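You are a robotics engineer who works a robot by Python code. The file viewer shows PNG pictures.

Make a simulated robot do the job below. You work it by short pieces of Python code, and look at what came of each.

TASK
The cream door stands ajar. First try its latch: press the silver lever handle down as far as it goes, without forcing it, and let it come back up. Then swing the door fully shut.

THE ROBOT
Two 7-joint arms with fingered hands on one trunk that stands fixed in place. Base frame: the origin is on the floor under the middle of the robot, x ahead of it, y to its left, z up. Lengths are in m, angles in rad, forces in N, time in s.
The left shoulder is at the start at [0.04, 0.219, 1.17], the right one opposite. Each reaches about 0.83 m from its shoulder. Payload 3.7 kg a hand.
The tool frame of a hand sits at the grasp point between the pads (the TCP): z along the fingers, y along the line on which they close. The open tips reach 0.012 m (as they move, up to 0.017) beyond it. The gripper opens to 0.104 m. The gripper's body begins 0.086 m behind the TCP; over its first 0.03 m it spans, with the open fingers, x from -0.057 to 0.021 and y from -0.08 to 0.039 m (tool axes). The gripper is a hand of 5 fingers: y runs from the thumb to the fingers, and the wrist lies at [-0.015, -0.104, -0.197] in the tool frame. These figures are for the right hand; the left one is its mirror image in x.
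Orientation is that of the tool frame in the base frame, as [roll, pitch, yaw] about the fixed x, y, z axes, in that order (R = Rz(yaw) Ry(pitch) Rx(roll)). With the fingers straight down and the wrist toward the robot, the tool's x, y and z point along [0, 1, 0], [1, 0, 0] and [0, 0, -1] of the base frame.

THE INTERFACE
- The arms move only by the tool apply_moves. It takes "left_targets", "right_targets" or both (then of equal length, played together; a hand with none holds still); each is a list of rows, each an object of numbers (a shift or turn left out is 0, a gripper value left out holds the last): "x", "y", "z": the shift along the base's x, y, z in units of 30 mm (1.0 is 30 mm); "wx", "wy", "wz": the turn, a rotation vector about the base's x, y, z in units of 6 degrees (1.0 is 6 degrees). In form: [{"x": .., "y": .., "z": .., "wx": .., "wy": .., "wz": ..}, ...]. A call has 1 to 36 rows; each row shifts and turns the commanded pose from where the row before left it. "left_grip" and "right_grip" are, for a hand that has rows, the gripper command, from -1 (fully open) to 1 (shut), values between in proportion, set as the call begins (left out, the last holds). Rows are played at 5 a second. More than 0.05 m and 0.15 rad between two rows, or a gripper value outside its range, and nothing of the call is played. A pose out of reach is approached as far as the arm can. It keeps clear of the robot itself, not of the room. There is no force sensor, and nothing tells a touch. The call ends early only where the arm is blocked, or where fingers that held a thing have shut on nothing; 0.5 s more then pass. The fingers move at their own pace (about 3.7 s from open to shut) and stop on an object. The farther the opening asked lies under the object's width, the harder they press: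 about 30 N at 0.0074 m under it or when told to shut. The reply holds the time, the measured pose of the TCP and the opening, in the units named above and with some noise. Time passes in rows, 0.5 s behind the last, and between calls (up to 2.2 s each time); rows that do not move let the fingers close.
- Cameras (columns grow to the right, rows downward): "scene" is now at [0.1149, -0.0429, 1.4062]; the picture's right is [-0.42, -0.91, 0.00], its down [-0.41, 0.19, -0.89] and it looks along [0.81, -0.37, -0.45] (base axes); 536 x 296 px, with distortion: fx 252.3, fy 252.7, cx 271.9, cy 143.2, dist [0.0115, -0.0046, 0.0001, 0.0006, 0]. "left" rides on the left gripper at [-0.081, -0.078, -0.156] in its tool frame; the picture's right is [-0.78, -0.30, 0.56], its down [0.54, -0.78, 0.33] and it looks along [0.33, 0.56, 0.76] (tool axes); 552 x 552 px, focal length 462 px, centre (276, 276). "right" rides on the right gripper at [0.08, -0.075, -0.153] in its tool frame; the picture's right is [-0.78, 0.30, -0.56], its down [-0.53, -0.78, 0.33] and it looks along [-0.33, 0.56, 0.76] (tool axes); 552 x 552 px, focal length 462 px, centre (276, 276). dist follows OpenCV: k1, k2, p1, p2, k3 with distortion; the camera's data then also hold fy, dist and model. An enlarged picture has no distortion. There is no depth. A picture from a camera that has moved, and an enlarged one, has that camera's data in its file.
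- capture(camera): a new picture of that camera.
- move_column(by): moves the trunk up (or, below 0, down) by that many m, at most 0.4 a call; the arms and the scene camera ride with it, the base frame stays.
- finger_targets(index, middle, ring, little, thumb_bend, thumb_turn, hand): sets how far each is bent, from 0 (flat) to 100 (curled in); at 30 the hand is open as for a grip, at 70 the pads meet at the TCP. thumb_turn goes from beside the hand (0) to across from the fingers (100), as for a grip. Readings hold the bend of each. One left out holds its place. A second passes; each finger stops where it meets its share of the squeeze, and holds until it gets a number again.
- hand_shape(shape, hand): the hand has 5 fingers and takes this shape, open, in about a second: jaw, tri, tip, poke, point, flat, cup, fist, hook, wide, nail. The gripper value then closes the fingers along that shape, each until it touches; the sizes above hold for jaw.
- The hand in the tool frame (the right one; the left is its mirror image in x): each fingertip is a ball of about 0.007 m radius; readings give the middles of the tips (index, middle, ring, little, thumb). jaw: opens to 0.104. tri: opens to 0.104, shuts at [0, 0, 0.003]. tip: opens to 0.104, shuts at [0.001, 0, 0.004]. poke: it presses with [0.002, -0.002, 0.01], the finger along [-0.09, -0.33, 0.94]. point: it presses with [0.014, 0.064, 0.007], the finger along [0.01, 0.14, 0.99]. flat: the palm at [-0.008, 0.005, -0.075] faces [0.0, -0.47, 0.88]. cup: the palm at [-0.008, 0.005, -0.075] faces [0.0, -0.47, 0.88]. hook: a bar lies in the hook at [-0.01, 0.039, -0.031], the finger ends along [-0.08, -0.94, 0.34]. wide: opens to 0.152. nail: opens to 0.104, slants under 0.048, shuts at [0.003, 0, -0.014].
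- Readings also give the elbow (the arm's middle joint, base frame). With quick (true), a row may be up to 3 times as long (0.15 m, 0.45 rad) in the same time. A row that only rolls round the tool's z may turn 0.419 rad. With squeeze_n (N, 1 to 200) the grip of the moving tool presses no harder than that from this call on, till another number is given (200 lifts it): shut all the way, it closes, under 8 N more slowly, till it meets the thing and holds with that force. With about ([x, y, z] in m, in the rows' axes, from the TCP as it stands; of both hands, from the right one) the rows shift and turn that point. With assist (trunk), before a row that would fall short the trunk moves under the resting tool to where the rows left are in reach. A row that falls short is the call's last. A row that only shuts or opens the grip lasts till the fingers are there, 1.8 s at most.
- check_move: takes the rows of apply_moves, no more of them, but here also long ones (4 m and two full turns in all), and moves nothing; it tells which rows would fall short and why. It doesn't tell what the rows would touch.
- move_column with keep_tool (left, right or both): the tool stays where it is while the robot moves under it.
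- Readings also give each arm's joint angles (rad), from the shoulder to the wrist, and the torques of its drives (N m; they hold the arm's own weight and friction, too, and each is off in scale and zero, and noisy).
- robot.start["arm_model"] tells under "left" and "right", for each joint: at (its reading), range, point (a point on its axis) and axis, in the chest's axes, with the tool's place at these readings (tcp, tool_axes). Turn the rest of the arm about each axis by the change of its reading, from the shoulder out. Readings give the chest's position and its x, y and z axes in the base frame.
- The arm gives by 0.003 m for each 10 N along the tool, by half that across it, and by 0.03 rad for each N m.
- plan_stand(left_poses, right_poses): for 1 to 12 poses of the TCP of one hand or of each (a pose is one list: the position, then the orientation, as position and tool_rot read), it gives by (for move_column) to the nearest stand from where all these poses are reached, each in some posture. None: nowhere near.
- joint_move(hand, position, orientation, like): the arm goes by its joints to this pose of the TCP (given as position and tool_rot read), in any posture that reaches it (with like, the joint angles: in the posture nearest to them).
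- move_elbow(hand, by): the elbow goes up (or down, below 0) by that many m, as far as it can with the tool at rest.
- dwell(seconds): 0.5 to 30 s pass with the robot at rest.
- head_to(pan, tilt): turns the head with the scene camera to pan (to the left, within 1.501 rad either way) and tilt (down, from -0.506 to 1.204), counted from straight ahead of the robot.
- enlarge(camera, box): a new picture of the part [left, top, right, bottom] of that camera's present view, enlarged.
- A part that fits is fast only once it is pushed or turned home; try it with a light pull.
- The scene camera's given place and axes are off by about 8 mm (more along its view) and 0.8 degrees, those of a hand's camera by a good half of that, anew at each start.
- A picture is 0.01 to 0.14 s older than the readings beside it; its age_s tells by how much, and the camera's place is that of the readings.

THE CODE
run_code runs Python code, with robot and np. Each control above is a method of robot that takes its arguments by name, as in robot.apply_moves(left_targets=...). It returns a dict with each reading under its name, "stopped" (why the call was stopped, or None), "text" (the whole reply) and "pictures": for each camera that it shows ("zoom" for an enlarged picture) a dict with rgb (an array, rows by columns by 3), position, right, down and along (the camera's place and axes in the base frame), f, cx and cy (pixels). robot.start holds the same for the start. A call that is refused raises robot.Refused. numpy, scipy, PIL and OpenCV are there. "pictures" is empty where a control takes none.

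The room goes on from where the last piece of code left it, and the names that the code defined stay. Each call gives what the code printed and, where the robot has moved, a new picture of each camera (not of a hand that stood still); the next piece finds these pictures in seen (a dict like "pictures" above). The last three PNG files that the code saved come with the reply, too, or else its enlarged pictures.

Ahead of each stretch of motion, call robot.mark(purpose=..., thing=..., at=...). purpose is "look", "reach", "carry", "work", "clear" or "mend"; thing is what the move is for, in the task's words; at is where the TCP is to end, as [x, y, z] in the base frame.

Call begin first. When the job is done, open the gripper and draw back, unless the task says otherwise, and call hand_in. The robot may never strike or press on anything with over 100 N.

Request:
begin()

```text
The code runs in /workdir/runs/start0.
t: 0.0
left_position: [0.5232, 0.1485, 1.2058]
left_tool_rot: [-3.139, 0.0, 1.572]
left_finger_gap: 0.1034
left_shape: jaw
left_bend: [30.0, 30.0, 30.0, 30.0, 30.0, 97.0]
left_fingertips: [[-0.0064, 0.0581, 0.0029], [0.0108, 0.0596, 0.004], [0.0282, 0.0598, -0.0007], [0.0428, 0.0569, -0.0188], [0.0002, -0.0592, 0.0021]]
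left_joint angles: [1.953, 0.637, -1.321, 1.641, 1.365, -1.674, 0.969]
left_joint torques: [13.39, -1.06, 6.31, -0.48, -0.62, 0.39, -0.16]
left_elbow: [0.2857, 0.3921, 1.2756]
right_position: [0.463, -0.2535, 1.1638]
right_tool_rot: [-3.141, 0.001, 1.57]
right_finger_gap: 0.1038
right_shape: jaw
right_bend: [30.0, 30.0, 30.0, 30.0, 30.0, 97.0]
right_fingertips: [[0.0064, 0.0584, 0.0024], [-0.0112, 0.0591, 0.004], [-0.0283, 0.0592, 0.0008], [-0.0428, 0.0571, -0.0191], [0.0003, -0.0591, 0.0019]]
right_joint angles: [1.564, 0.942, -0.855, 1.963, -1.861, 1.848, -2.295]
right_joint torques: [16.23, -0.06, 3.63, -0.43, -0.82, -0.71, 0.02]
right_elbow: [0.2369, -0.4682, 1.1832]
trunk travel left (down, up): [-0.407, 0.064]
chest position: [0.0019, -0.0013, 1.1691]
chest axes: [[1.0, -0.0002, -0.0023], [0.0002, 1.0, 0.0005], [0.0023, -0.0005, 1.0]]
head pan, tilt: [-0.431, 0.468]
at 0 s; pictures: scene, right, left
```

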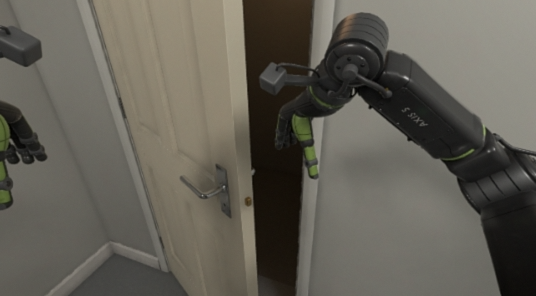

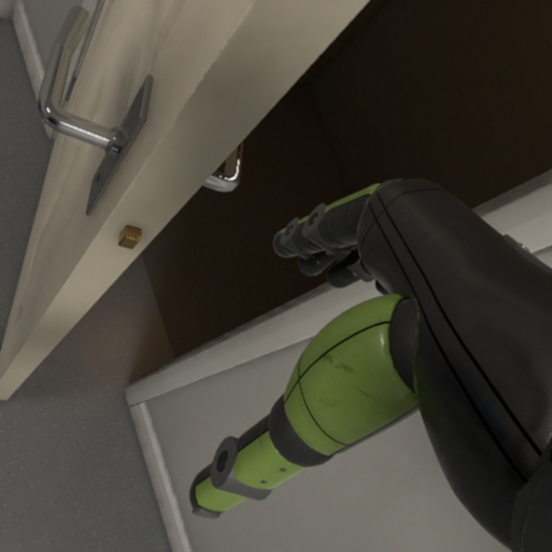

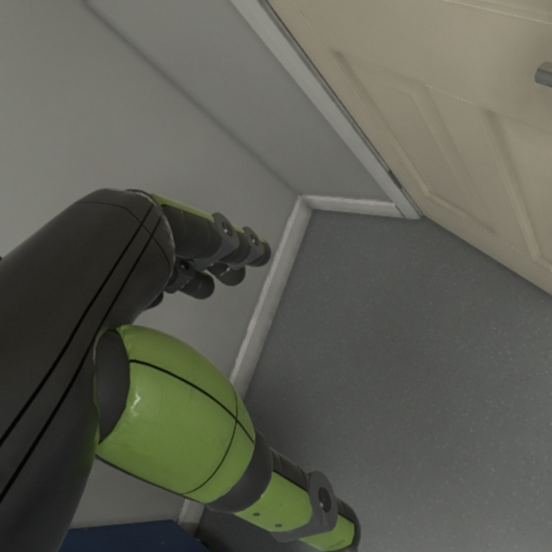

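```python
from PIL import Image
S=robot.start
print(S.keys())
for c,p in S['pictures'].items():
    print(c,{k:(np.round(v,4).tolist() if k not in('rgb','model') else None) for k,v in p.items()})
print(S['arm_model'])
z=robot.enlarge(camera='scene',box=[165,140,285,230])
print(z['text'])
z1=z['pictures']['zoom']; print({k:v for k,v in z1.items() if k!='rgb'}, z1['rgb'].shape)
Image.fromarray(z1['rgb']).save('z1.png')
Image.fromarray(S['pictures']['scene']['rgb']).resize((1608,888),Image.LANCZOS).save('s0.png')
z=robot.enlarge(camera='right',box=[0,0,276,276]); z2=z['pictures']['zoom']
Image.fromarray(z2['rgb']).save('z2.png'); print({k:v for k,v in z2.items() if k!='rgb'}, z2['rgb'].shape)
```

```text
dict_keys(['stopped', 'text', 't', 'left_position', 'left_tool_rot', 'left_finger_gap', 'left_shape', 'left_bend', 'left_fingertips', 'left_joint angles', 'left_joint torques', 'left_elbow', 'right_position', 'right_tool_rot', 'right_finger_gap', 'right_shape', 'right_bend', 'right_fingertips', 'right_joint angles', 'right_joint torques', 'right_elbow', 'trunk travel left (down, up)', 'chest position', 'chest axes', 'head pan, tilt', 'pictures', 'arm_model'])
scene {'position': [0.1149, -0.0429, 1.4062], 'right': [-0.4174, -0.9087, 0.0005], 'down': [-0.4118, 0.1887, -0.8915], 'along': [0.8101, -0.3723, -0.453], 'f': 252.3, 'cx': 271.9, 'cy': 143.2, 'fy': 252.7, 'dist': [0.0115, -0.0046, 0.0001, 0.0006, 0.0], 'model': None, 'age_s': 0.023, 'rgb': None}
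right {'position': [0.3871, -0.1737, 1.3183], 'right': [0.2968, -0.7772, 0.5547], 'down': [-0.7774, -0.534, -0.3323], 'along': [0.5545, -0.3327, -0.7627], 'f': 461.7, 'cx': 276.0, 'cy': 276.0, 'age_s': 0.042, 'rgb': None}
left {'position': [0.4442, 0.0668, 1.3617], 'right': [-0.2966, -0.7768, -0.5556], 'down': [-0.7772, 0.5343, -0.3324], 'along': [0.5551, 0.3332, -0.7621], 'f': 461.7, 'cx': 276.0, 'cy': 276.0, 'age_s': 0.028, 'rgb': None}
{'left': {'at': [1.9532, 0.63635, -1.32069, 1.64131, 1.36502, -1.67395, 0.96953], 'range': [[-1.15192, 2.96706], [-0.40143, 2.56563], [-2.56563, 2.56563], [0.03491, 2.51327], [-2.86234, 2.86234], [-2.00713, 2.00713], [-3.00197, 3.00197]], 'point': [[0.0373, 0.1512, 0.0006], [0.0373, 0.2198, 0.0006], [0.1082, 0.2763, 0.0292], [0.2826, 0.3927, 0.1051], [0.3344, 0.3268, 0.1514], [0.4114, 0.1637, 0.2358], [0.4447, 0.1637, 0.1919]], 'axis': [[0.0, -1.0, 0.0005], [-0.3752, 0.0005, 0.9269], [-0.7455, -0.5944, -0.3015], [0.4999, -0.1995, -0.8428], [-0.3872, 0.819, -0.4236], [-0.6562, -0.5675, -0.4974], [-0.6044, 0.0006, 0.7967]], 'slides': [False, False, False, False, False, False, False], 'tcp': [0.5166, 0.1485, 0.0389], 'tool_axes': [[-0.0013, 1.0, -0.0017], [1.0, 0.0013, 0.0033], [0.0033, -0.0017, -1.0]]}, 'right': {'at': [1.56329, 0.94195, -0.85573, 1.96315, -1.86017, 1.8483, -2.29598], 'range': [[-1.15192, 2.96706], [-0.40143, 2.56563], [-2.56563, 2.56563], [0.03491, 2.51327], [-2.86234, 2.86234], [-2.00713, 2.00713], [-3.00197, 3.00197]], 'point': [[0.0373, -0.15, 0.0008], [0.0373, -0.2185, 0.0008], [0.0933, -0.2955, 0.0005], [0.2362, -0.4662, 0.013], [0.2838, -0.4102, 0.0745], [0.352, -0.2669, 0.1947], [0.3853, -0.2669, 0.1509]], 'axis': [[0.0, -1.0, 0.0005], [-0.0052, -0.0005, -1.0], [0.5882, -0.8087, -0.0026], [-0.5263, -0.3852, 0.758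], [0.3426, 0.7199, 0.6037], [-0.5958, 0.6633, -0.4529], [0.6048, -0.0006, -0.7964]], 'slides': [False, False, False, False, False, False, False], 'tcp': [0.4572, -0.252, -0.0022], 'tool_axes': [[0.0004, 1.0, -0.0004], [1.0, -0.0004, 0.0037], [0.0037, -0.0004, -1.0]]}}
3.27 times; it has an f, cx and cy of its own
{'position': array([ 0.1149, -0.0429,  1.4062]), 'right': array([-4.174e-01, -9.087e-01,  5.000e-04]), 'down': array([-0.4118,  0.1887, -0.8915]), 'along': array([ 0.8101, -0.3723, -0.453 ]), 'f': 825.7, 'cx': 421.0, 'cy': 10.3, 'age_s': 0.023} (294, 536, 3)
{'position': array([ 0.3871, -0.1737,  1.3183]), 'right': array([ 0.2968, -0.7772,  0.5547]), 'down': array([-0.7774, -0.534 , -0.3323]), 'along': array([ 0.5545, -0.3327, -0.7627]), 'f': 923.5, 'cx': 552.0, 'cy': 552.0, 'age_s': 0.042} (552, 552, 3)
at 0 s; pictures: z1.png, s0.png, z2.png
```

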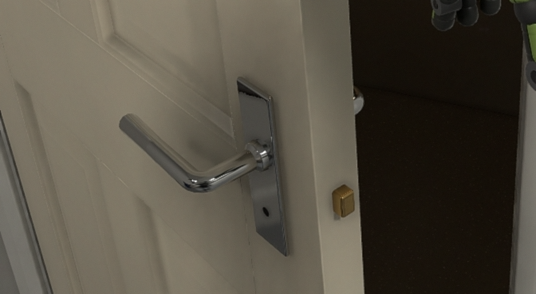

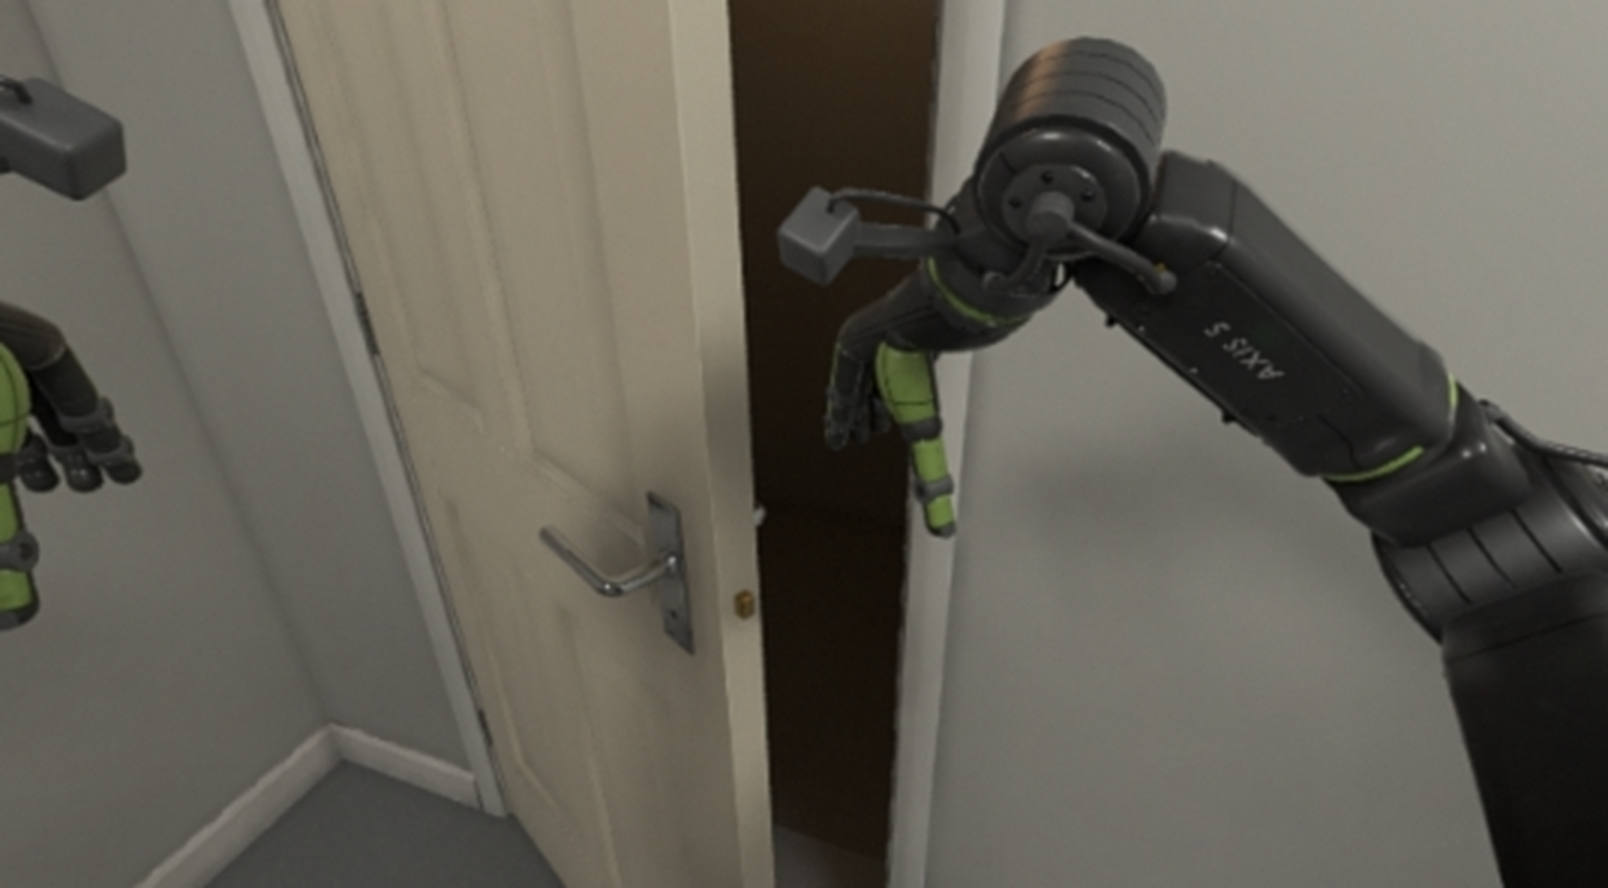

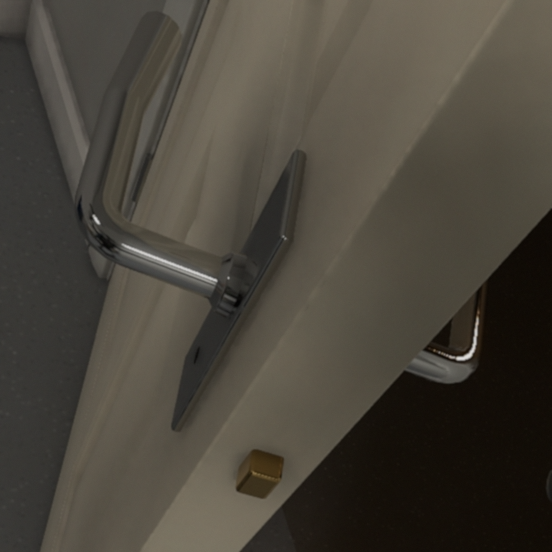

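```python
import cv2
from scipy.spatial.transform import Rotation as Rot
np.set_printoptions(precision=4,suppress=True)
def ray(p,u,v):
    f=p['f'];fy=p.get('fy',f)
    if 'dist' in p and p['dist'] is not None:
        K=np.array([[f,0,p['cx']],[0,fy,p['cy']],[0,0,1.]])
        x,y=cv2.undistortPoints(np.array([[[u,v]]],float),K,np.array(p['dist'],float))[0,0]
    else: x,y=(u-p['cx'])/f,(v-p['cy'])/fy
    d=np.array(p['along'])+x*np.array(p['right'])+y*np.array(p['down'])
    return np.array(p['position'],float),d/np.linalg.norm(d)
def tri(*rs):
    A=np.zeros((3,3));b=np.zeros(3)
    for o,d in rs:
        M=np.eye(3)-np.outer(d,d);A+=M;b+=M@o
    X=np.linalg.solve(A,b)
    return X,[round(float(np.linalg.norm(np.cross(X-o,d))),4) for o,d in rs]
def proj(p,X):
    d=np.array(X)-p['position'];z=d@p['along'];x=d@p['right']/z;y=d@p['down']/z
    if p.get('dist') is not None:
        k=p['dist'];r2=x*x+y*y;s=1+k[0]*r2+k[1]*r2*r2
        x,y=x*s+2*k[2]*x*y+k[3]*(r2+2*x*x),y*s+k[2]*(r2+2*y*y)+2*k[3]*x*y
    return np.array([p['cx']+p['f']*x,p['cy']+p.get('fy',p['f'])*y])
def onz(r,z=0):
    o,d=r;return o+d*(z-o[2])/d[2]
P=S['pictures'];sc,rc,lc=P['scene'],P['right'],P['left']
pts={'plate TL':((238,78),(298,151)),'plate TR':((270,97),(287,237)),'plate BR':((287,256),(175,430)),'keyhole':((265,211),(196,354)),
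'latch':((347,203),(259,482)),'tip':((127,122),(160,28)),'elbow':((197,183),(98,228)),'base':((260,155),(232,284))}
for k,(a,b) in pts.items(): print(k,*tri(ray(z1,*a),ray(z2,*b)))
print('tip3',tri(ray(z1,127,122),ray(z2,160,28),ray(lc,538,73)))
print('floor hinge L',onz(ray(lc,421,217)),'scene',onz(ray(sc,508/3,816/3)))
print('door bottom L',onz(ray(lc,551,293)),'scene',onz(ray(sc,563/3,886/3)))
print('corner',onz(ray(lc,312,209)),onz(ray(sc,342/3,760/3)))
print('door bottom corner R',onz(ray(rc,3,399)),onz(ray(rc,10,399)))
print('jamb R',onz(ray(rc,128,403)),onz(ray(rc,126,388)),onz(ray(rc,172,551)))
print('left wall',onz(ray(lc,196,530)),onz(ray(sc,215/3,886/3)))
for nm,cam,box in [('a','left',[368,0,552,184]),('b','scene',[80,0,330,140]),('c','scene',[120,156,370,296])]:
    z=robot.enlarge(camera=cam,box=box)['pictures']['zoom'];globals()['z'+nm]=z
    Image.fromarray(z['rgb']).resize((z['rgb'].shape[1]*2,z['rgb'].shape[0]*2),Image.LANCZOS).save(nm+'.png')
```

```text
plate TL [ 0.6301 -0.1377  1.091 ] [0.0036, 0.0036]
plate TR [ 0.5947 -0.1513  1.0927] [0.0029, 0.0029]
plate BR [ 0.5989 -0.1515  0.9454] [0.0005, 0.0005]
keyhole [ 0.6143 -0.1422  0.9809] [0.0015, 0.0015]
latch [ 0.5594 -0.1889  1.0151] [0.0, 0.0]
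tip [ 0.7086 -0.0608  1.0243] [0.0047, 0.0047]
elbow [ 0.6051 -0.0961  1.0285] [0.0035, 0.0035]
base [ 0.6113 -0.1424  1.0357] [0.0015, 0.0015]
tip3 (array([ 0.7116, -0.0598,  1.0214]), [0.005, 0.0046, 0.0015])
floor hinge L [1.299  0.0987 0.    ] scene [1.3104 0.0996 0.    ]
door bottom L [ 0.8752 -0.0685  0.    ] scene [1.1146 0.0186 0.    ]
corner [1.6037 0.4177 0.    ] [1.6074 0.4192 0.    ]
door bottom corner R [ 0.5793 -0.1909  0.    ] [ 0.5857 -0.2043  0.    ]
jamb R [ 0.7008 -0.4681  0.    ] [ 0.7342 -0.4438  0.    ] [ 0.417  -0.7514  0.    ]
left wall [0.7313 1.289  0.    ] [1.3878 0.6097 0.    ]
at 0 s; pictures: a.png, b.png, c.png
```

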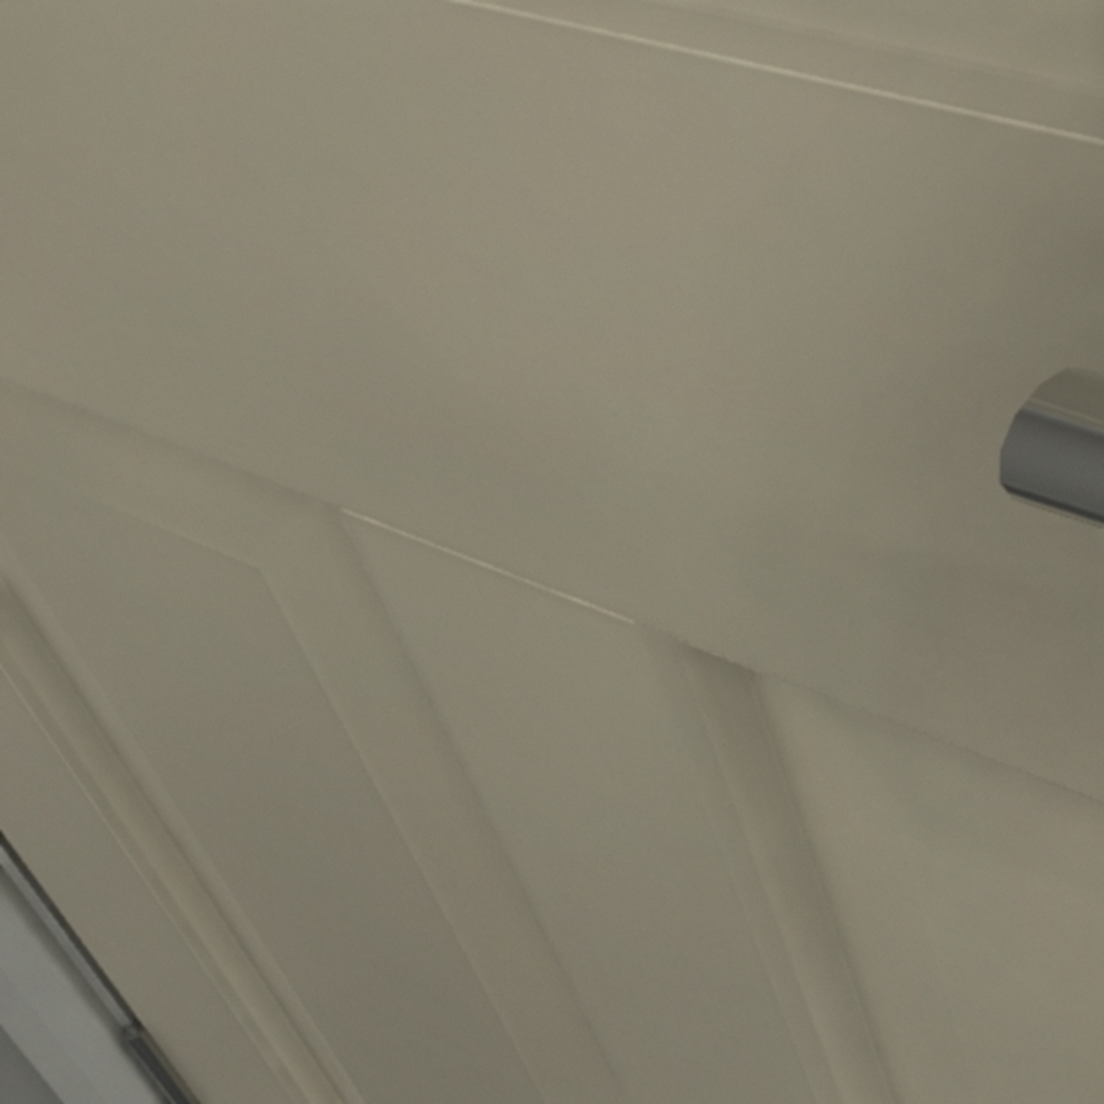

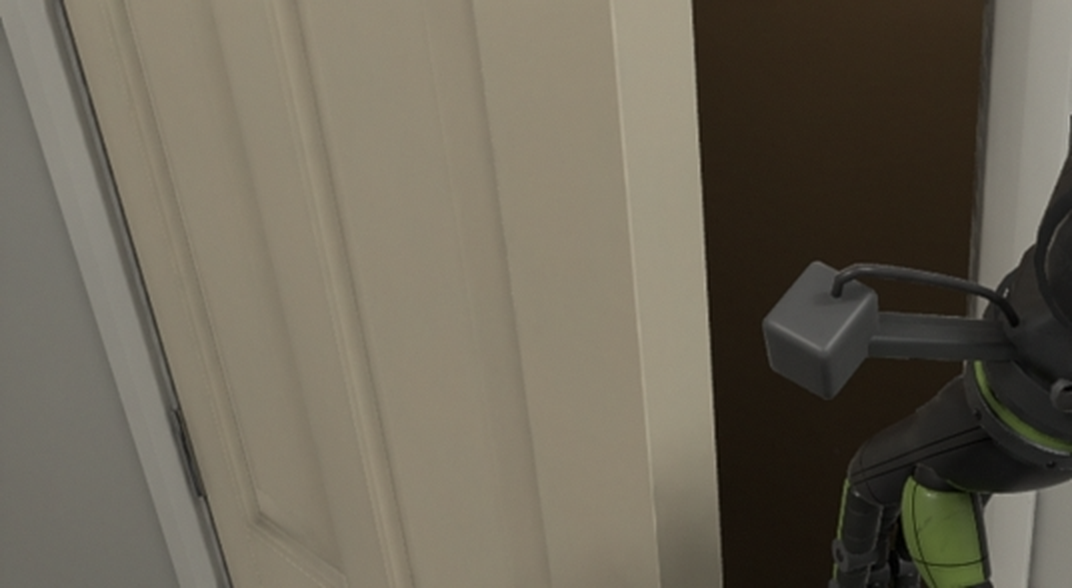

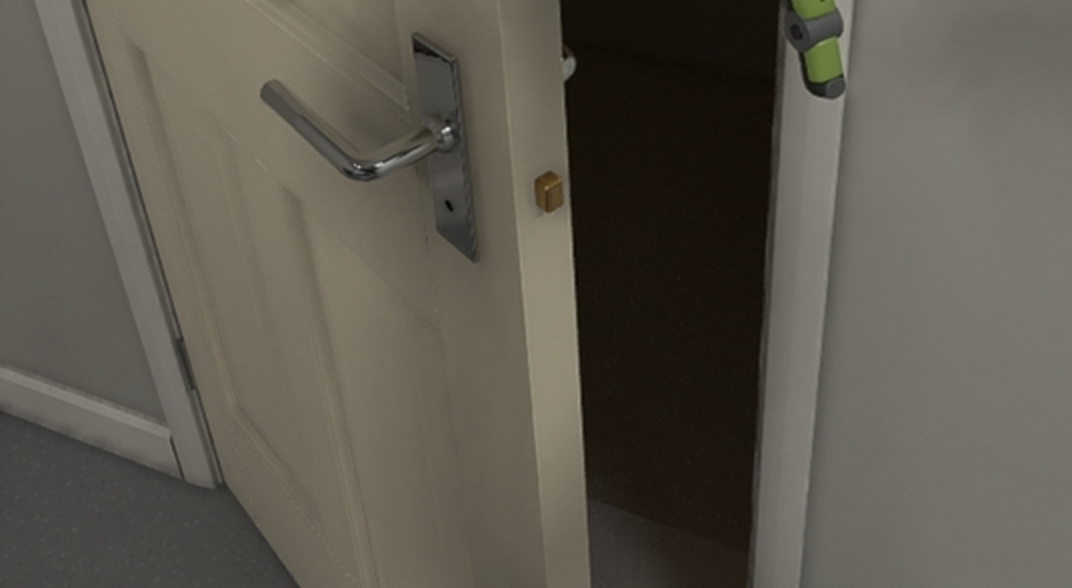

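```python
def zoom(cam,box,name=None,k=2):
    z=robot.enlarge(camera=cam,box=box)['pictures']['zoom']
    if name: Image.fromarray(z['rgb']).resize((z['rgb'].shape[1]*k,z['rgb'].shape[0]*k),Image.LANCZOS).point(lambda v:255*(v/255)**0.7).save(name+'.png')
    return z
def ray2(z,u,v,k=2): return ray(z,(u+0.5)/k-0.5,(v+0.5)/k-0.5)
zs0=zoom('scene',[170,160,270,220],'a',3)
zr0=zoom('right',[20,0,170,150],'b')
zr1=zoom('right',[50,110,200,260],'c')
```

```text
at 0 s; pictures: a.png, b.png, c.png
```

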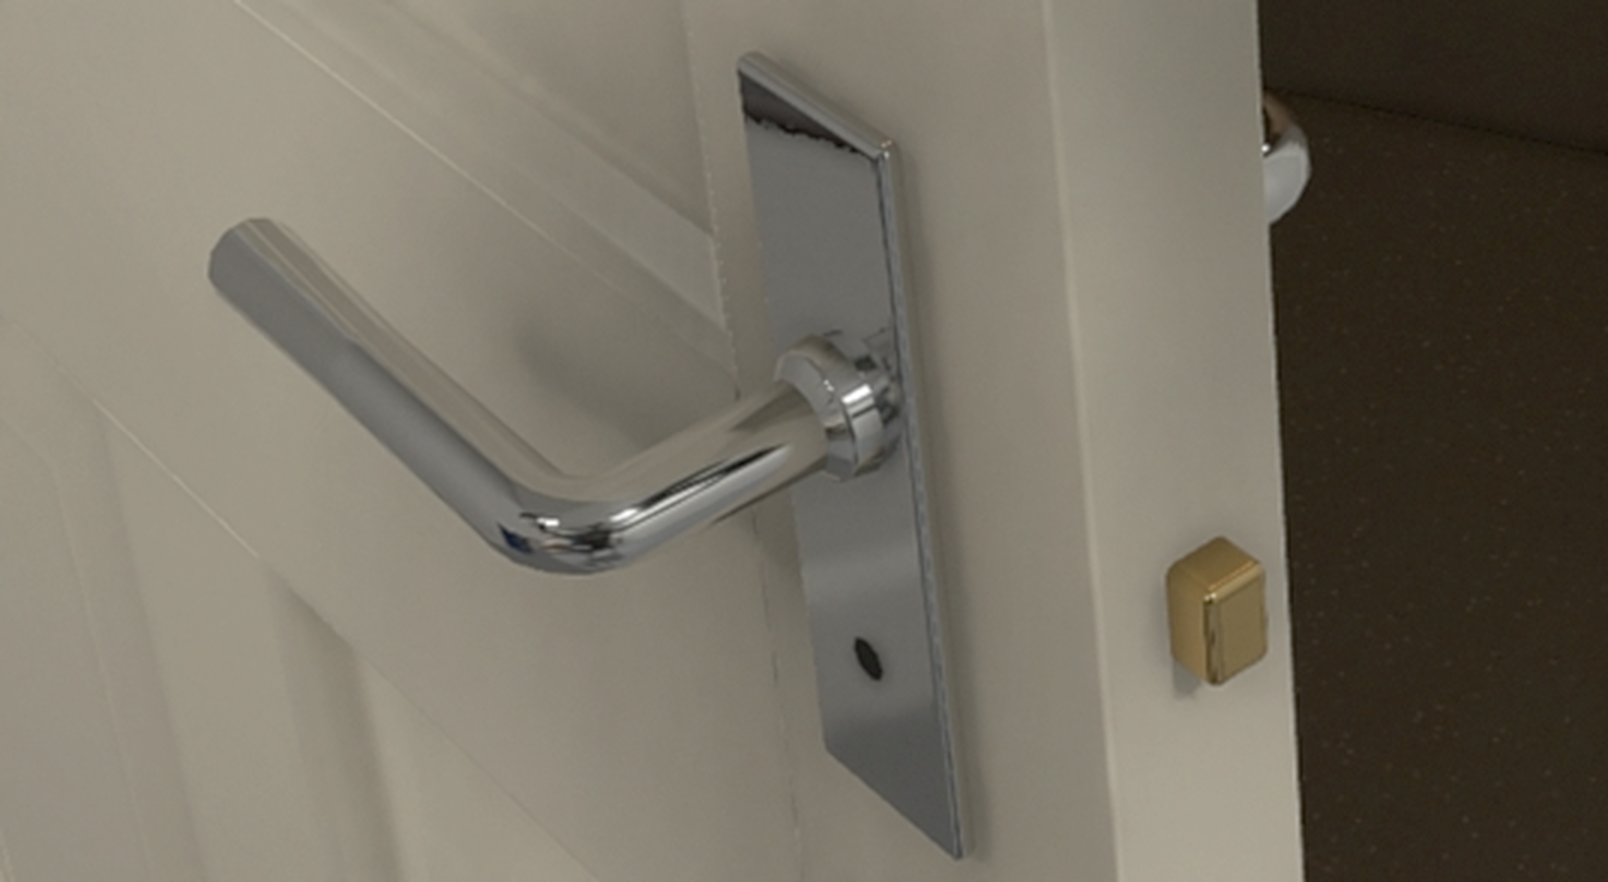

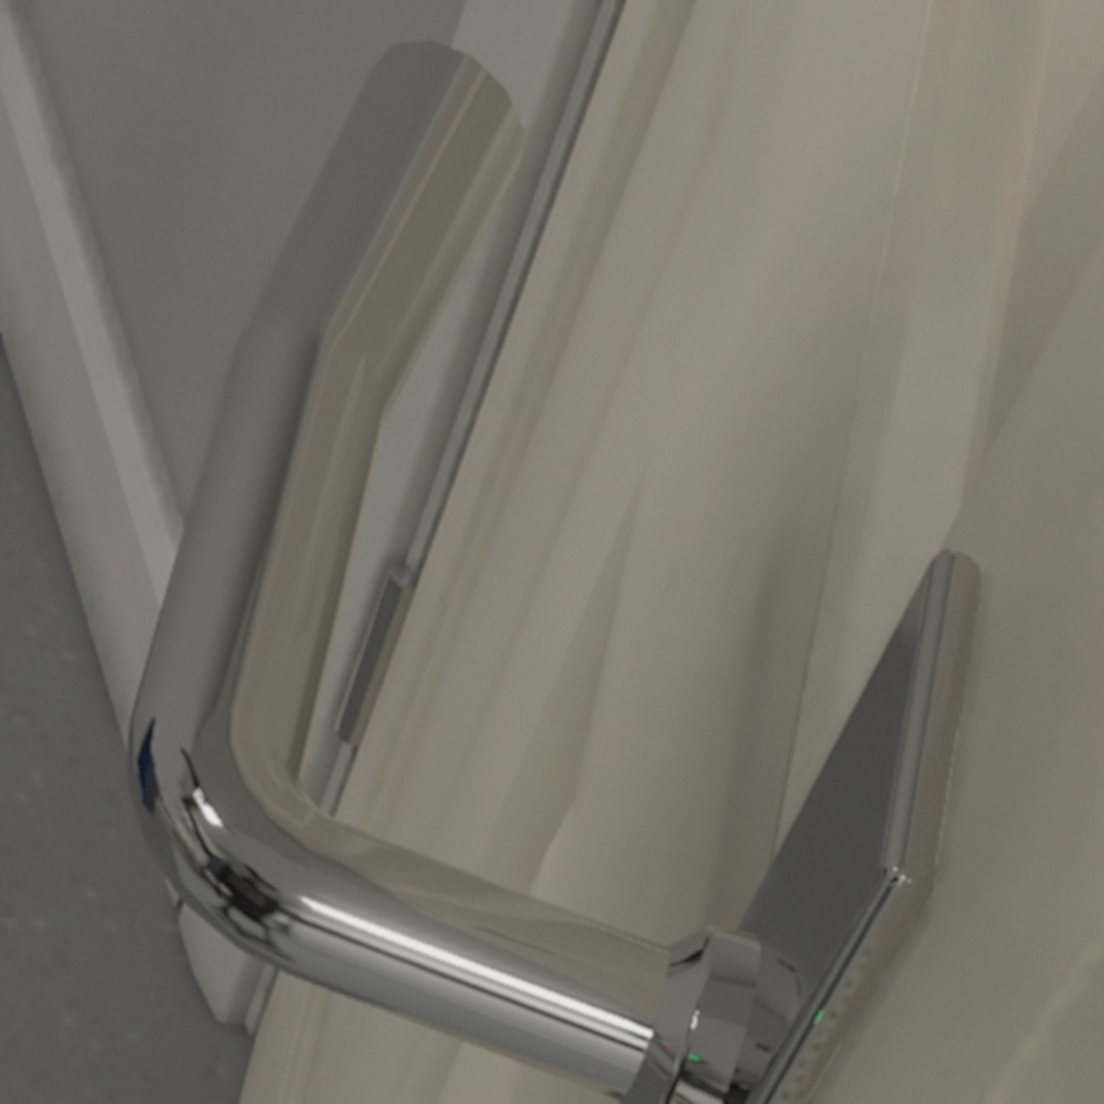

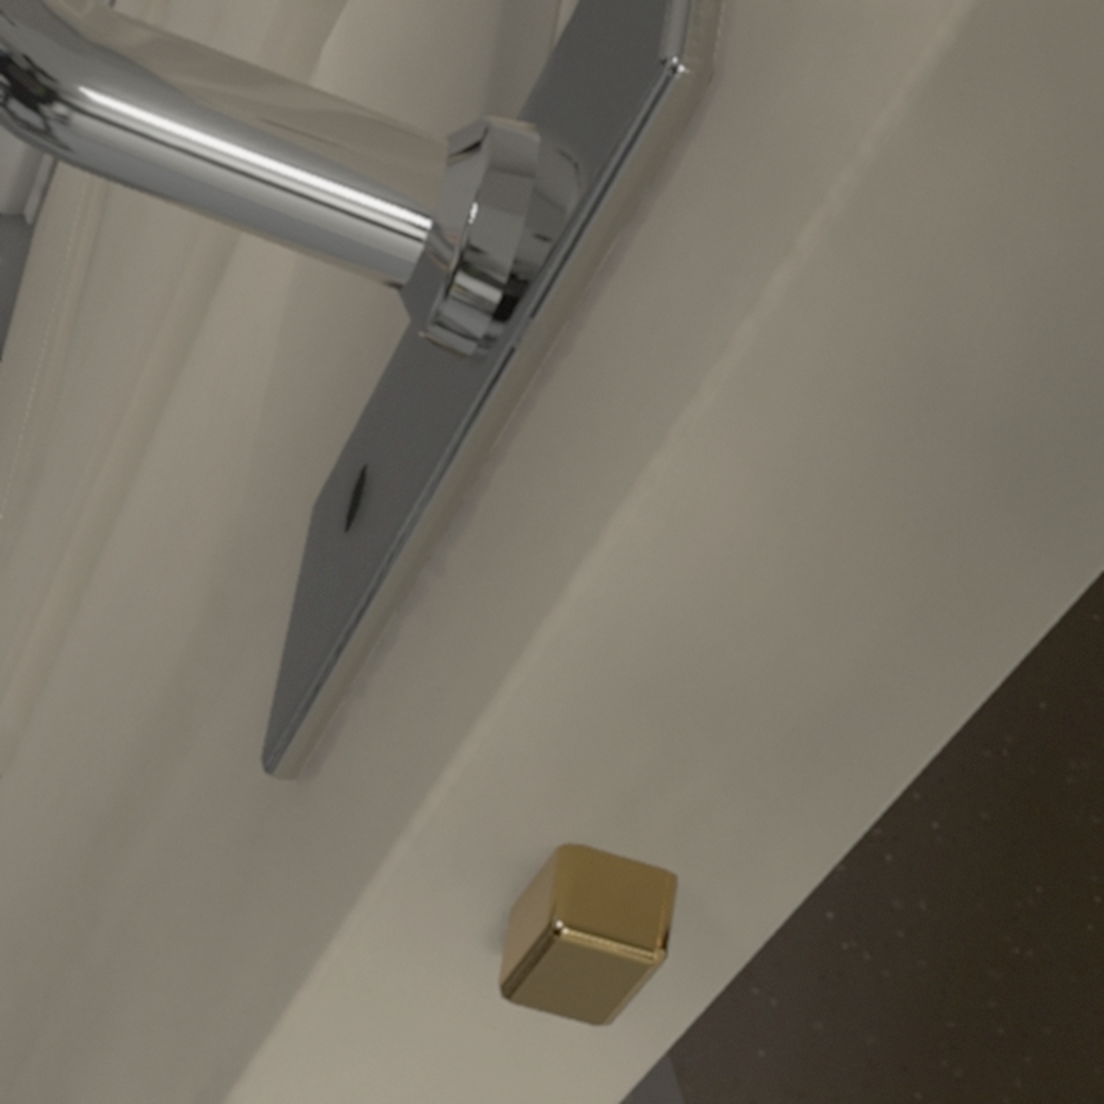

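```python
zs1=zoom('scene',[90,220,190,280],'a',3)
zl0=zoom('left',[290,120,450,280],'b')
zr2=zoom('right',[0,300,200,500],'c')
```

```text
at 0 s; pictures: a.png, b.png, c.png
```

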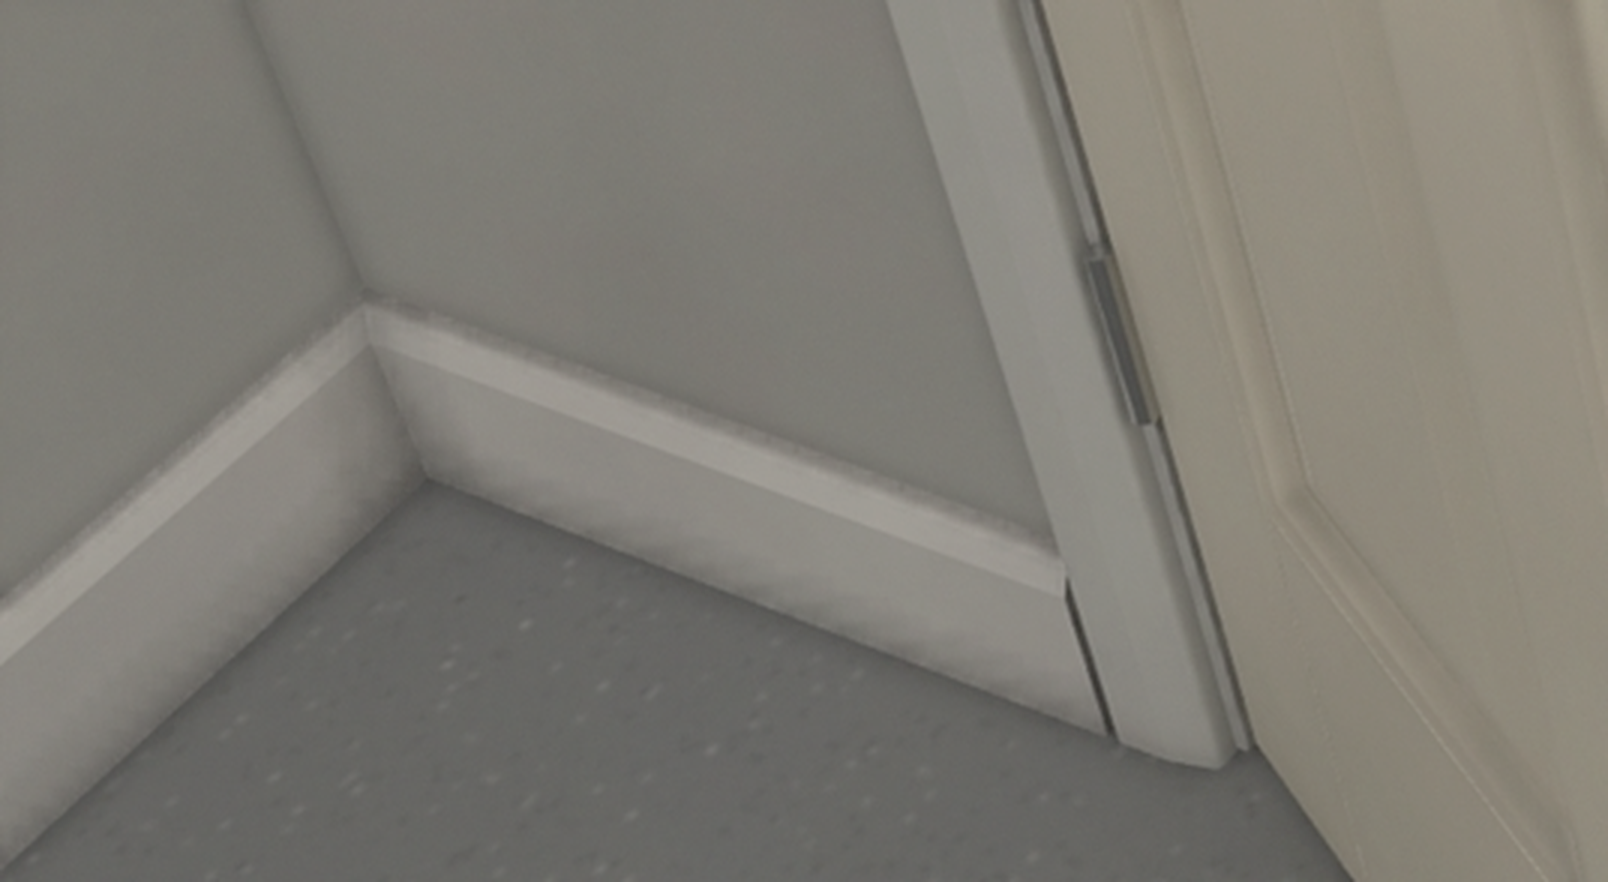

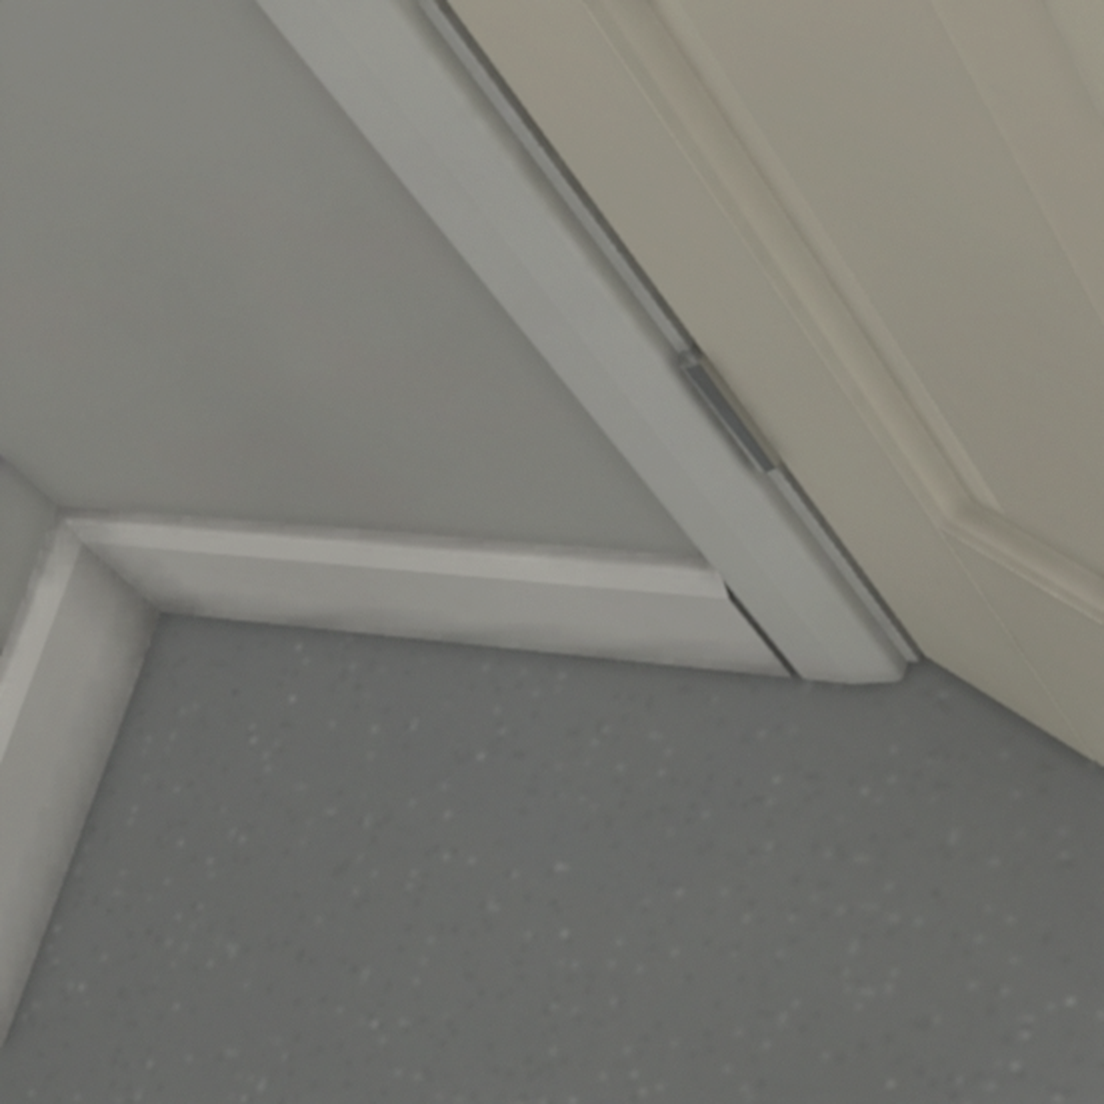

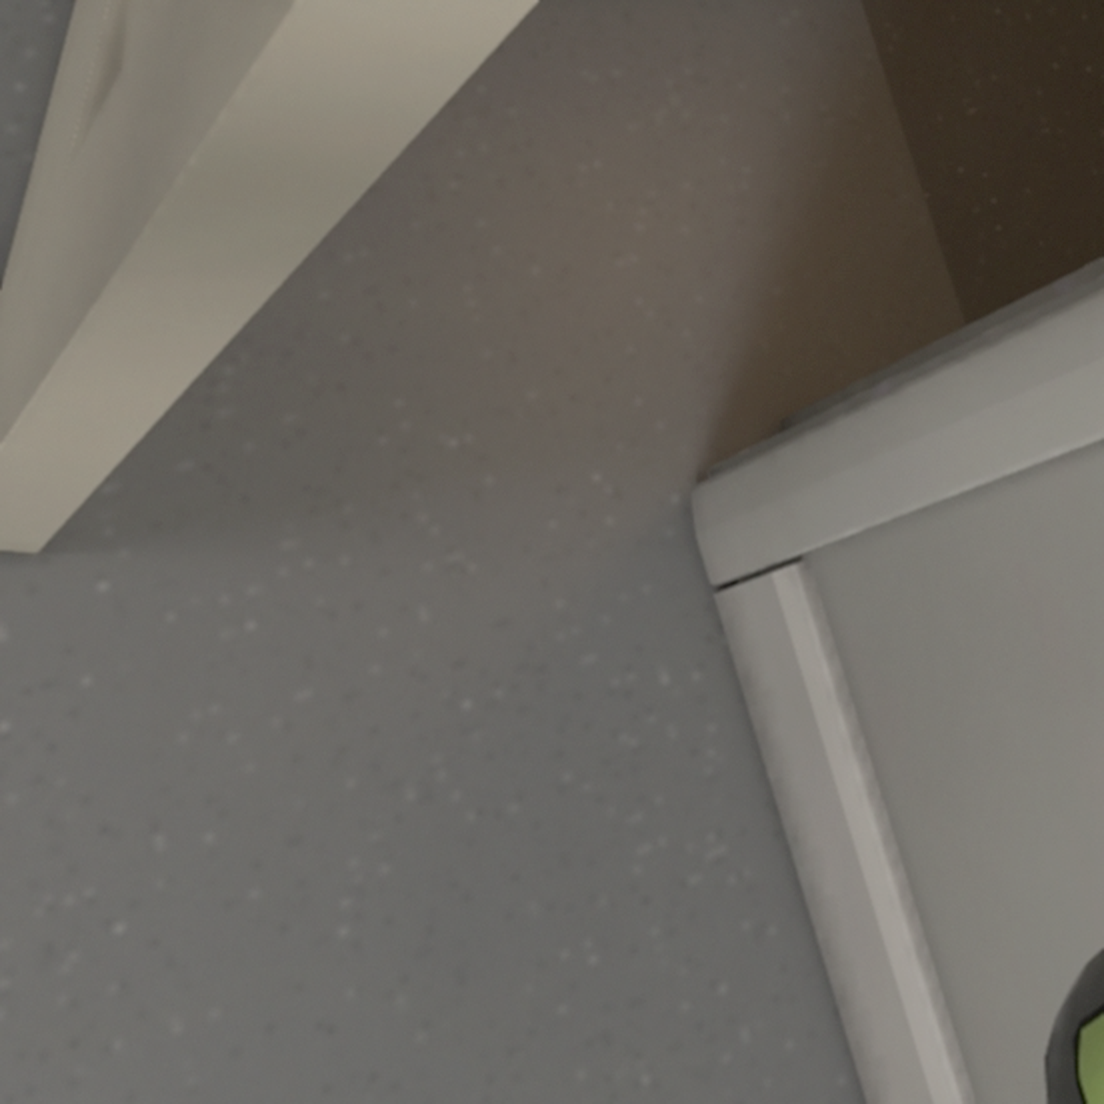

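```python
from scipy.optimize import least_squares
Z=np.array([0,0,1.])
names=dict(hx=1.3,hy=0.1,a=0.366,w=0.785,tf=-0.005,W=0.78,T=0.04,sp=0.73,pw=0.02,pt=1.09,pb=0.945,tp=0.,zs=1.03,zk=0.98,tl=0.05,sk=0.65,st=0.61,tt=0.045,
 h1=0.33,h0=0.24,h3=1.05,h2=0.96,bs=0.79,bt=-0.02,bz=1.03,sk0=0.015,cs=-0.44,c1=-0.07,c2=0.85,zb=0.008)
keys=list(names)
def cam_fix(x,cam,r):
    i={'s':0,'r':1,'l':2}[cam];c=x[len(keys)+6*i:len(keys)+6*i+6]
    return r[0]+c[:3],Rot.from_rotvec(c[3:]).apply(r[1])
def res(x,verbose=False):
    m=dict(zip(keys,x));H=np.array([m['hx'],m['hy'],0])
    u=np.array([np.cos(m['a']),np.sin(m['a']),0]);n=np.cross(Z,u)
    uw=np.array([np.cos(m['w']),np.sin(m['w']),0]);nw=np.cross(Z,uw)
    D=lambda s,t,z:H-s*u+t*n+z*Z
    Wl=lambda s,t,z:H-s*uw+t*nw+z*Z
    out=[]
    def pt(cam,r,X,sig=0.0012):
        o,d=cam_fix(x,cam,r);v=X-o;v/=np.linalg.norm(v);e=np.cross(v,d)/sig;out.extend(e)
        if verbose: print('pt',cam,X,round(np.linalg.norm(e),2))
    def ln(cam,r,X,dr,sig=0.0012):
        o,d=cam_fix(x,cam,r);nn=np.cross(X-o,dr);nn/=np.linalg.norm(nn);out.append(nn@d/sig)
        if verbose: print('ln',cam,X,round(out[-1],2))
    g=m
    pt('s',R_['sTL'],D(g['sp']-g['pw'],g['tp'],g['pt']));pt('r',R_['rTL'],D(g['sp']-g['pw'],g['tp'],g['pt']))
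    pt('s',R_['sTR'],D(g['sp']+g['pw'],g['tp'],g['pt']));pt('r',R_['rTR'],D(g['sp']+g['pw'],g['tp'],g['pt']))
    pt('s',R_['sBR'],D(g['sp']+g['pw'],g['tp'],g['pb']));pt('r',R_['rBR'],D(g['sp']+g['pw'],g['tp'],g['pb']))
    pt('s',R_['sBL'],D(g['sp']-g['pw'],g['tp'],g['pb']));pt('r',R_['rBL'],D(g['sp']-g['pw'],g['tp'],g['pb']))
    pt('s',R_['sK'],D(g['sp'],g['tp'],g['zk']));pt('r',R_['rK'],D(g['sp'],g['tp'],g['zk']))
    pt('s',R_['sB'],D(g['bs'],g['bt'],g['bz']));pt('r',R_['rB'],D(g['bs'],g['bt'],g['bz']))
    for c in 'srl':
        pt(c,R_[c+'tip'],D(g['st'],g['tt'],g['zs']),0.002)
        pt(c,R_[c+'h1'],D(0,0,g['h1']));pt(c,R_[c+'h0'],D(0,0,g['h0']))
    pt('s',R_['sh3'],D(0,0,g['h3']),0.002);pt('s',R_['sh2'],D(0,0,g['h2']),0.002)
    for c in 'sr':
        pt(c,R_[c+'kink'],D(g['sk'],g['tl'],g['zs']),0.003)
        ln(c,R_[c+'bar'],D(g['sk'],g['tl'],g['zs']),u)
        for j in '12':
            ln(c,R_[c+'sh'+j],D(g['sp'],0,g['zs']),n)
            ln(c,R_[c+'e'+j],D(g['W'],g['tf'],0),Z,0.002);ln(c,R_[c+'f'+j],D(g['W'],g['tf']-g['T'],0),Z)
    for c in 'sl':
        pt(c,R_[c+'cor'],Wl(g['cs'],g['sk0'],0));pt(c,R_[c+'c1'],Wl(g['c1'],g['sk0'],0))
        for j in '12': ln(c,R_[c+'bot'+j],D(0,g['tf'],g['zb']),u)
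    pt('r',R_['rc2'],Wl(g['c2'],g['sk0'],0));ln('r',R_['rsk'],Wl(0,g['sk0'],0),uw);pt('r',R_['rc1'],Wl(g['c1'],g['sk0'],0),0.002)
    pt('r',R_['rbc'],D(g['W'],g['tf']-g['T'],g['zb']))
    ln('r',R_['rbot'],D(0,g['tf'],g['zb']),u)
    out.append((g['zb']-0.008)/0.004)
    for i,(sp_,sr_) in enumerate([(0.006,0.009),(0.003,0.005),(0.003,0.005)]):
        c=x[len(keys)+6*i:len(keys)+6*i+6];out.extend(c[:3]/sp_);out.extend(c[3:]/sr_)
    return np.array(out)
s0=lambda u,v:ray2(zs0,u,v,3);s1=lambda u,v:ray2(zs1,u,v,3)
r0=lambda u,v:ray2(zr0,u,v);r1=lambda u,v:ray2(zr1,u,v);r2=lambda u,v:ray2(zr2,u,v);l0=lambda u,v:ray2(zl0,u,v)
R_=dict(sTL=s0(739,66),rTL=r0(936,560),sTR=s0(882,154),rTR=r0(895,877),sBR=s0(957,856),rBR=r1(266,768),sBL=s0(827,748),rBL=r1(313,508),
 sK=s0(868,659),rK=r1(356,498),sB=s0(1210,594),rB=r1(559,929),stip=s0(246,257),rtip=r0(449,106),ltip=ray2(za,1046,432),
 sh1=s1(1096,252),sh0=s1(1147,420),rh1=r0(403,576),rh0=r0(345,738),lh1=l0(690,360),lh0=l0(767,466),
 sh3=ray2(zb,175,411),sh2=ray2(zb,201,496),skink=s0(349,359),rkink=r0(314,372),sbar=s0(473,468),rbar=r0(238,650),
 ssh1=s0(690,481),ssh2=s0(790,432),rsh1=r1(200,128),rsh2=r1(400,203),
 se1=s0(1045,10),se2=s0(1117,870),sf1=ray2(zb,693,5),sf2=ray2(zc,590,580),re1=r1(950,22),re2=r2(10,432),rf1=r1(1100,574),rf2=r2(535,3),
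 scor=s1(428,477),lcor=l0(161,613),sc1=s1(1108,736),lc1=l0(790,677),sbot1=s1(1258,748),sbot2=s1(1354,878),lbot1=l0(928,659),lbot2=ray(lc,551,294),
 rc2=r2(714,593),rsk=r2(867,1100),rc1=r0(176,915),rbc=r2(38,553),rbot=r2(75,3))
x0=np.r_[list(names.values()),np.zeros(18)]
sol=least_squares(res,x0,loss='soft_l1',x_scale=0.01);X=sol.x
cov=np.linalg.inv(sol.jac.T@sol.jac)
for k,v,s in zip(keys,X,np.sqrt(np.diag(cov))):print(k,round(v,4),round(s,4))
print(X[len(keys):].reshape(3,6));res(X,True)
M=dict(zip(keys,X));print(np.degrees([M['a'],M['w']]))
```

```text
hx 1.2969 0.0105
hy 0.0999 0.0045
a 0.3514 0.0046
w 0.7873 0.0041
tf -0.005 0.0027
W 0.7729 0.0093
T 0.0388 0.0008
sp 0.7102 0.0089
pw 0.0194 0.0004
pt 1.0696 0.0035
pb 0.9225 0.0045
tp -0.0009 0.0025
zs 1.0116 0.0038
zk 0.9561 0.0043
tl 0.0523 0.0026
sk 0.6437 0.0089
st 0.5989 0.0085
tt 0.0472 0.0025
h1 0.2933 0.0098
h0 0.2022 0.0106
h3 1.0863 0.0045
h2 0.9972 0.0048
bs 0.782 0.0094
bt -0.0203 0.0028
bz 1.001 0.0046
sk0 0.01 0.0057
cs -0.4407 0.0073
c1 -0.061 0.0072
c2 0.8372 0.0082
zb 0.0083 0.0039
[[ 0.0046 -0.0029 -0.011   0.0096  0.0042 -0.0037]
 [-0.003  -0.0007  0.0008 -0.0056 -0.0069 -0.0007]
 [ 0.0013  0.0015  0.0006  0.0016  0.0003  0.0024]]
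pt s [ 0.6487 -0.1386  1.0696] 0.05
pt r [ 0.6487 -0.1386  1.0696] 0.8
pt s [ 0.6123 -0.152   1.0696] 1.11
pt r [ 0.6123 -0.152   1.0696] 1.85
pt s [ 0.6123 -0.152   0.9225] 0.42
pt r [ 0.6123 -0.152   0.9225] 0.52
pt s [ 0.6487 -0.1386  0.9225] 0.16
pt r [ 0.6487 -0.1386  0.9225] 0.82
pt s [ 0.6305 -0.1453  0.9561] 1.05
pt r [ 0.6305 -0.1453  0.9561] 1.86
pt s [ 0.5697 -0.1882  1.001 ] 0.22
pt r [ 0.5697 -0.1882  1.001 ] 0.13
pt s [ 0.7184 -0.0618  1.0116] 1.45
pt s [1.2969 0.0999 0.2933] 0.06
pt s [1.2969 0.0999 0.2022] 0.3
pt r [ 0.7184 -0.0618  1.0116] 0.68
pt r [1.2969 0.0999 0.2933] 0.25
pt r [1.2969 0.0999 0.2022] 0.11
pt l [ 0.7184 -0.0618  1.0116] 0.2
pt l [1.2969 0.0999 0.2933] 0.24
pt l [1.2969 0.0999 0.2022] 0.16
pt s [1.2969 0.0999 1.0863] 0.41
pt s [1.2969 0.0999 0.9972] 0.03
pt s [ 0.6746 -0.0725  1.0116] 1.11
ln s [ 0.6746 -0.0725  1.0116] 0.09
ln s [ 0.6302 -0.1445  1.0116] 0.06
ln s [ 0.573  -0.1708  0.    ] -0.56
ln s [ 0.5863 -0.2072  0.    ] 0.23
ln s [ 0.6302 -0.1445  1.0116] -0.68
ln s [ 0.573  -0.1708  0.    ] -0.42
ln s [ 0.5863 -0.2072  0.    ] 0.1
pt r [ 0.6746 -0.0725  1.0116] 0.54
ln r [ 0.6746 -0.0725  1.0116] 0.01
ln r [ 0.6302 -0.1445  1.0116] 0.12
ln r [ 0.573  -0.1708  0.    ] 0.24
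ln r [ 0.5863 -0.2072  0.    ] -0.03
ln r [ 0.6302 -0.1445  1.0116] 0.39
ln r [ 0.573  -0.1708  0.    ] -0.0
ln r [ 0.5863 -0.2072  0.    ] -0.31
pt s [1.6009 0.4192 0.    ] 0.25
pt s [1.3329 0.1502 0.    ] 0.22
ln s [1.2987 0.0953 0.0083] -0.08
ln s [1.2987 0.0953 0.0083] 0.32
pt l [1.6009 0.4192 0.    ] 0.22
pt l [1.3329 0.1502 0.    ] 0.26
ln l [1.2987 0.0953 0.0083] 0.14
ln l [1.2987 0.0953 0.0083] 0.08
pt r [ 0.699  -0.4861  0.    ] 0.01
ln r [1.2898 0.107  0.    ] 0.05
pt r [1.3329 0.1502 0.    ] 0.44
pt r [ 0.5863 -0.2072  0.0083] 0.46
ln r [1.2987 0.0953 0.0083] -0.07
[20.1323 45.1106]
at 0 s; pictures: none, as the robot has not moved
```

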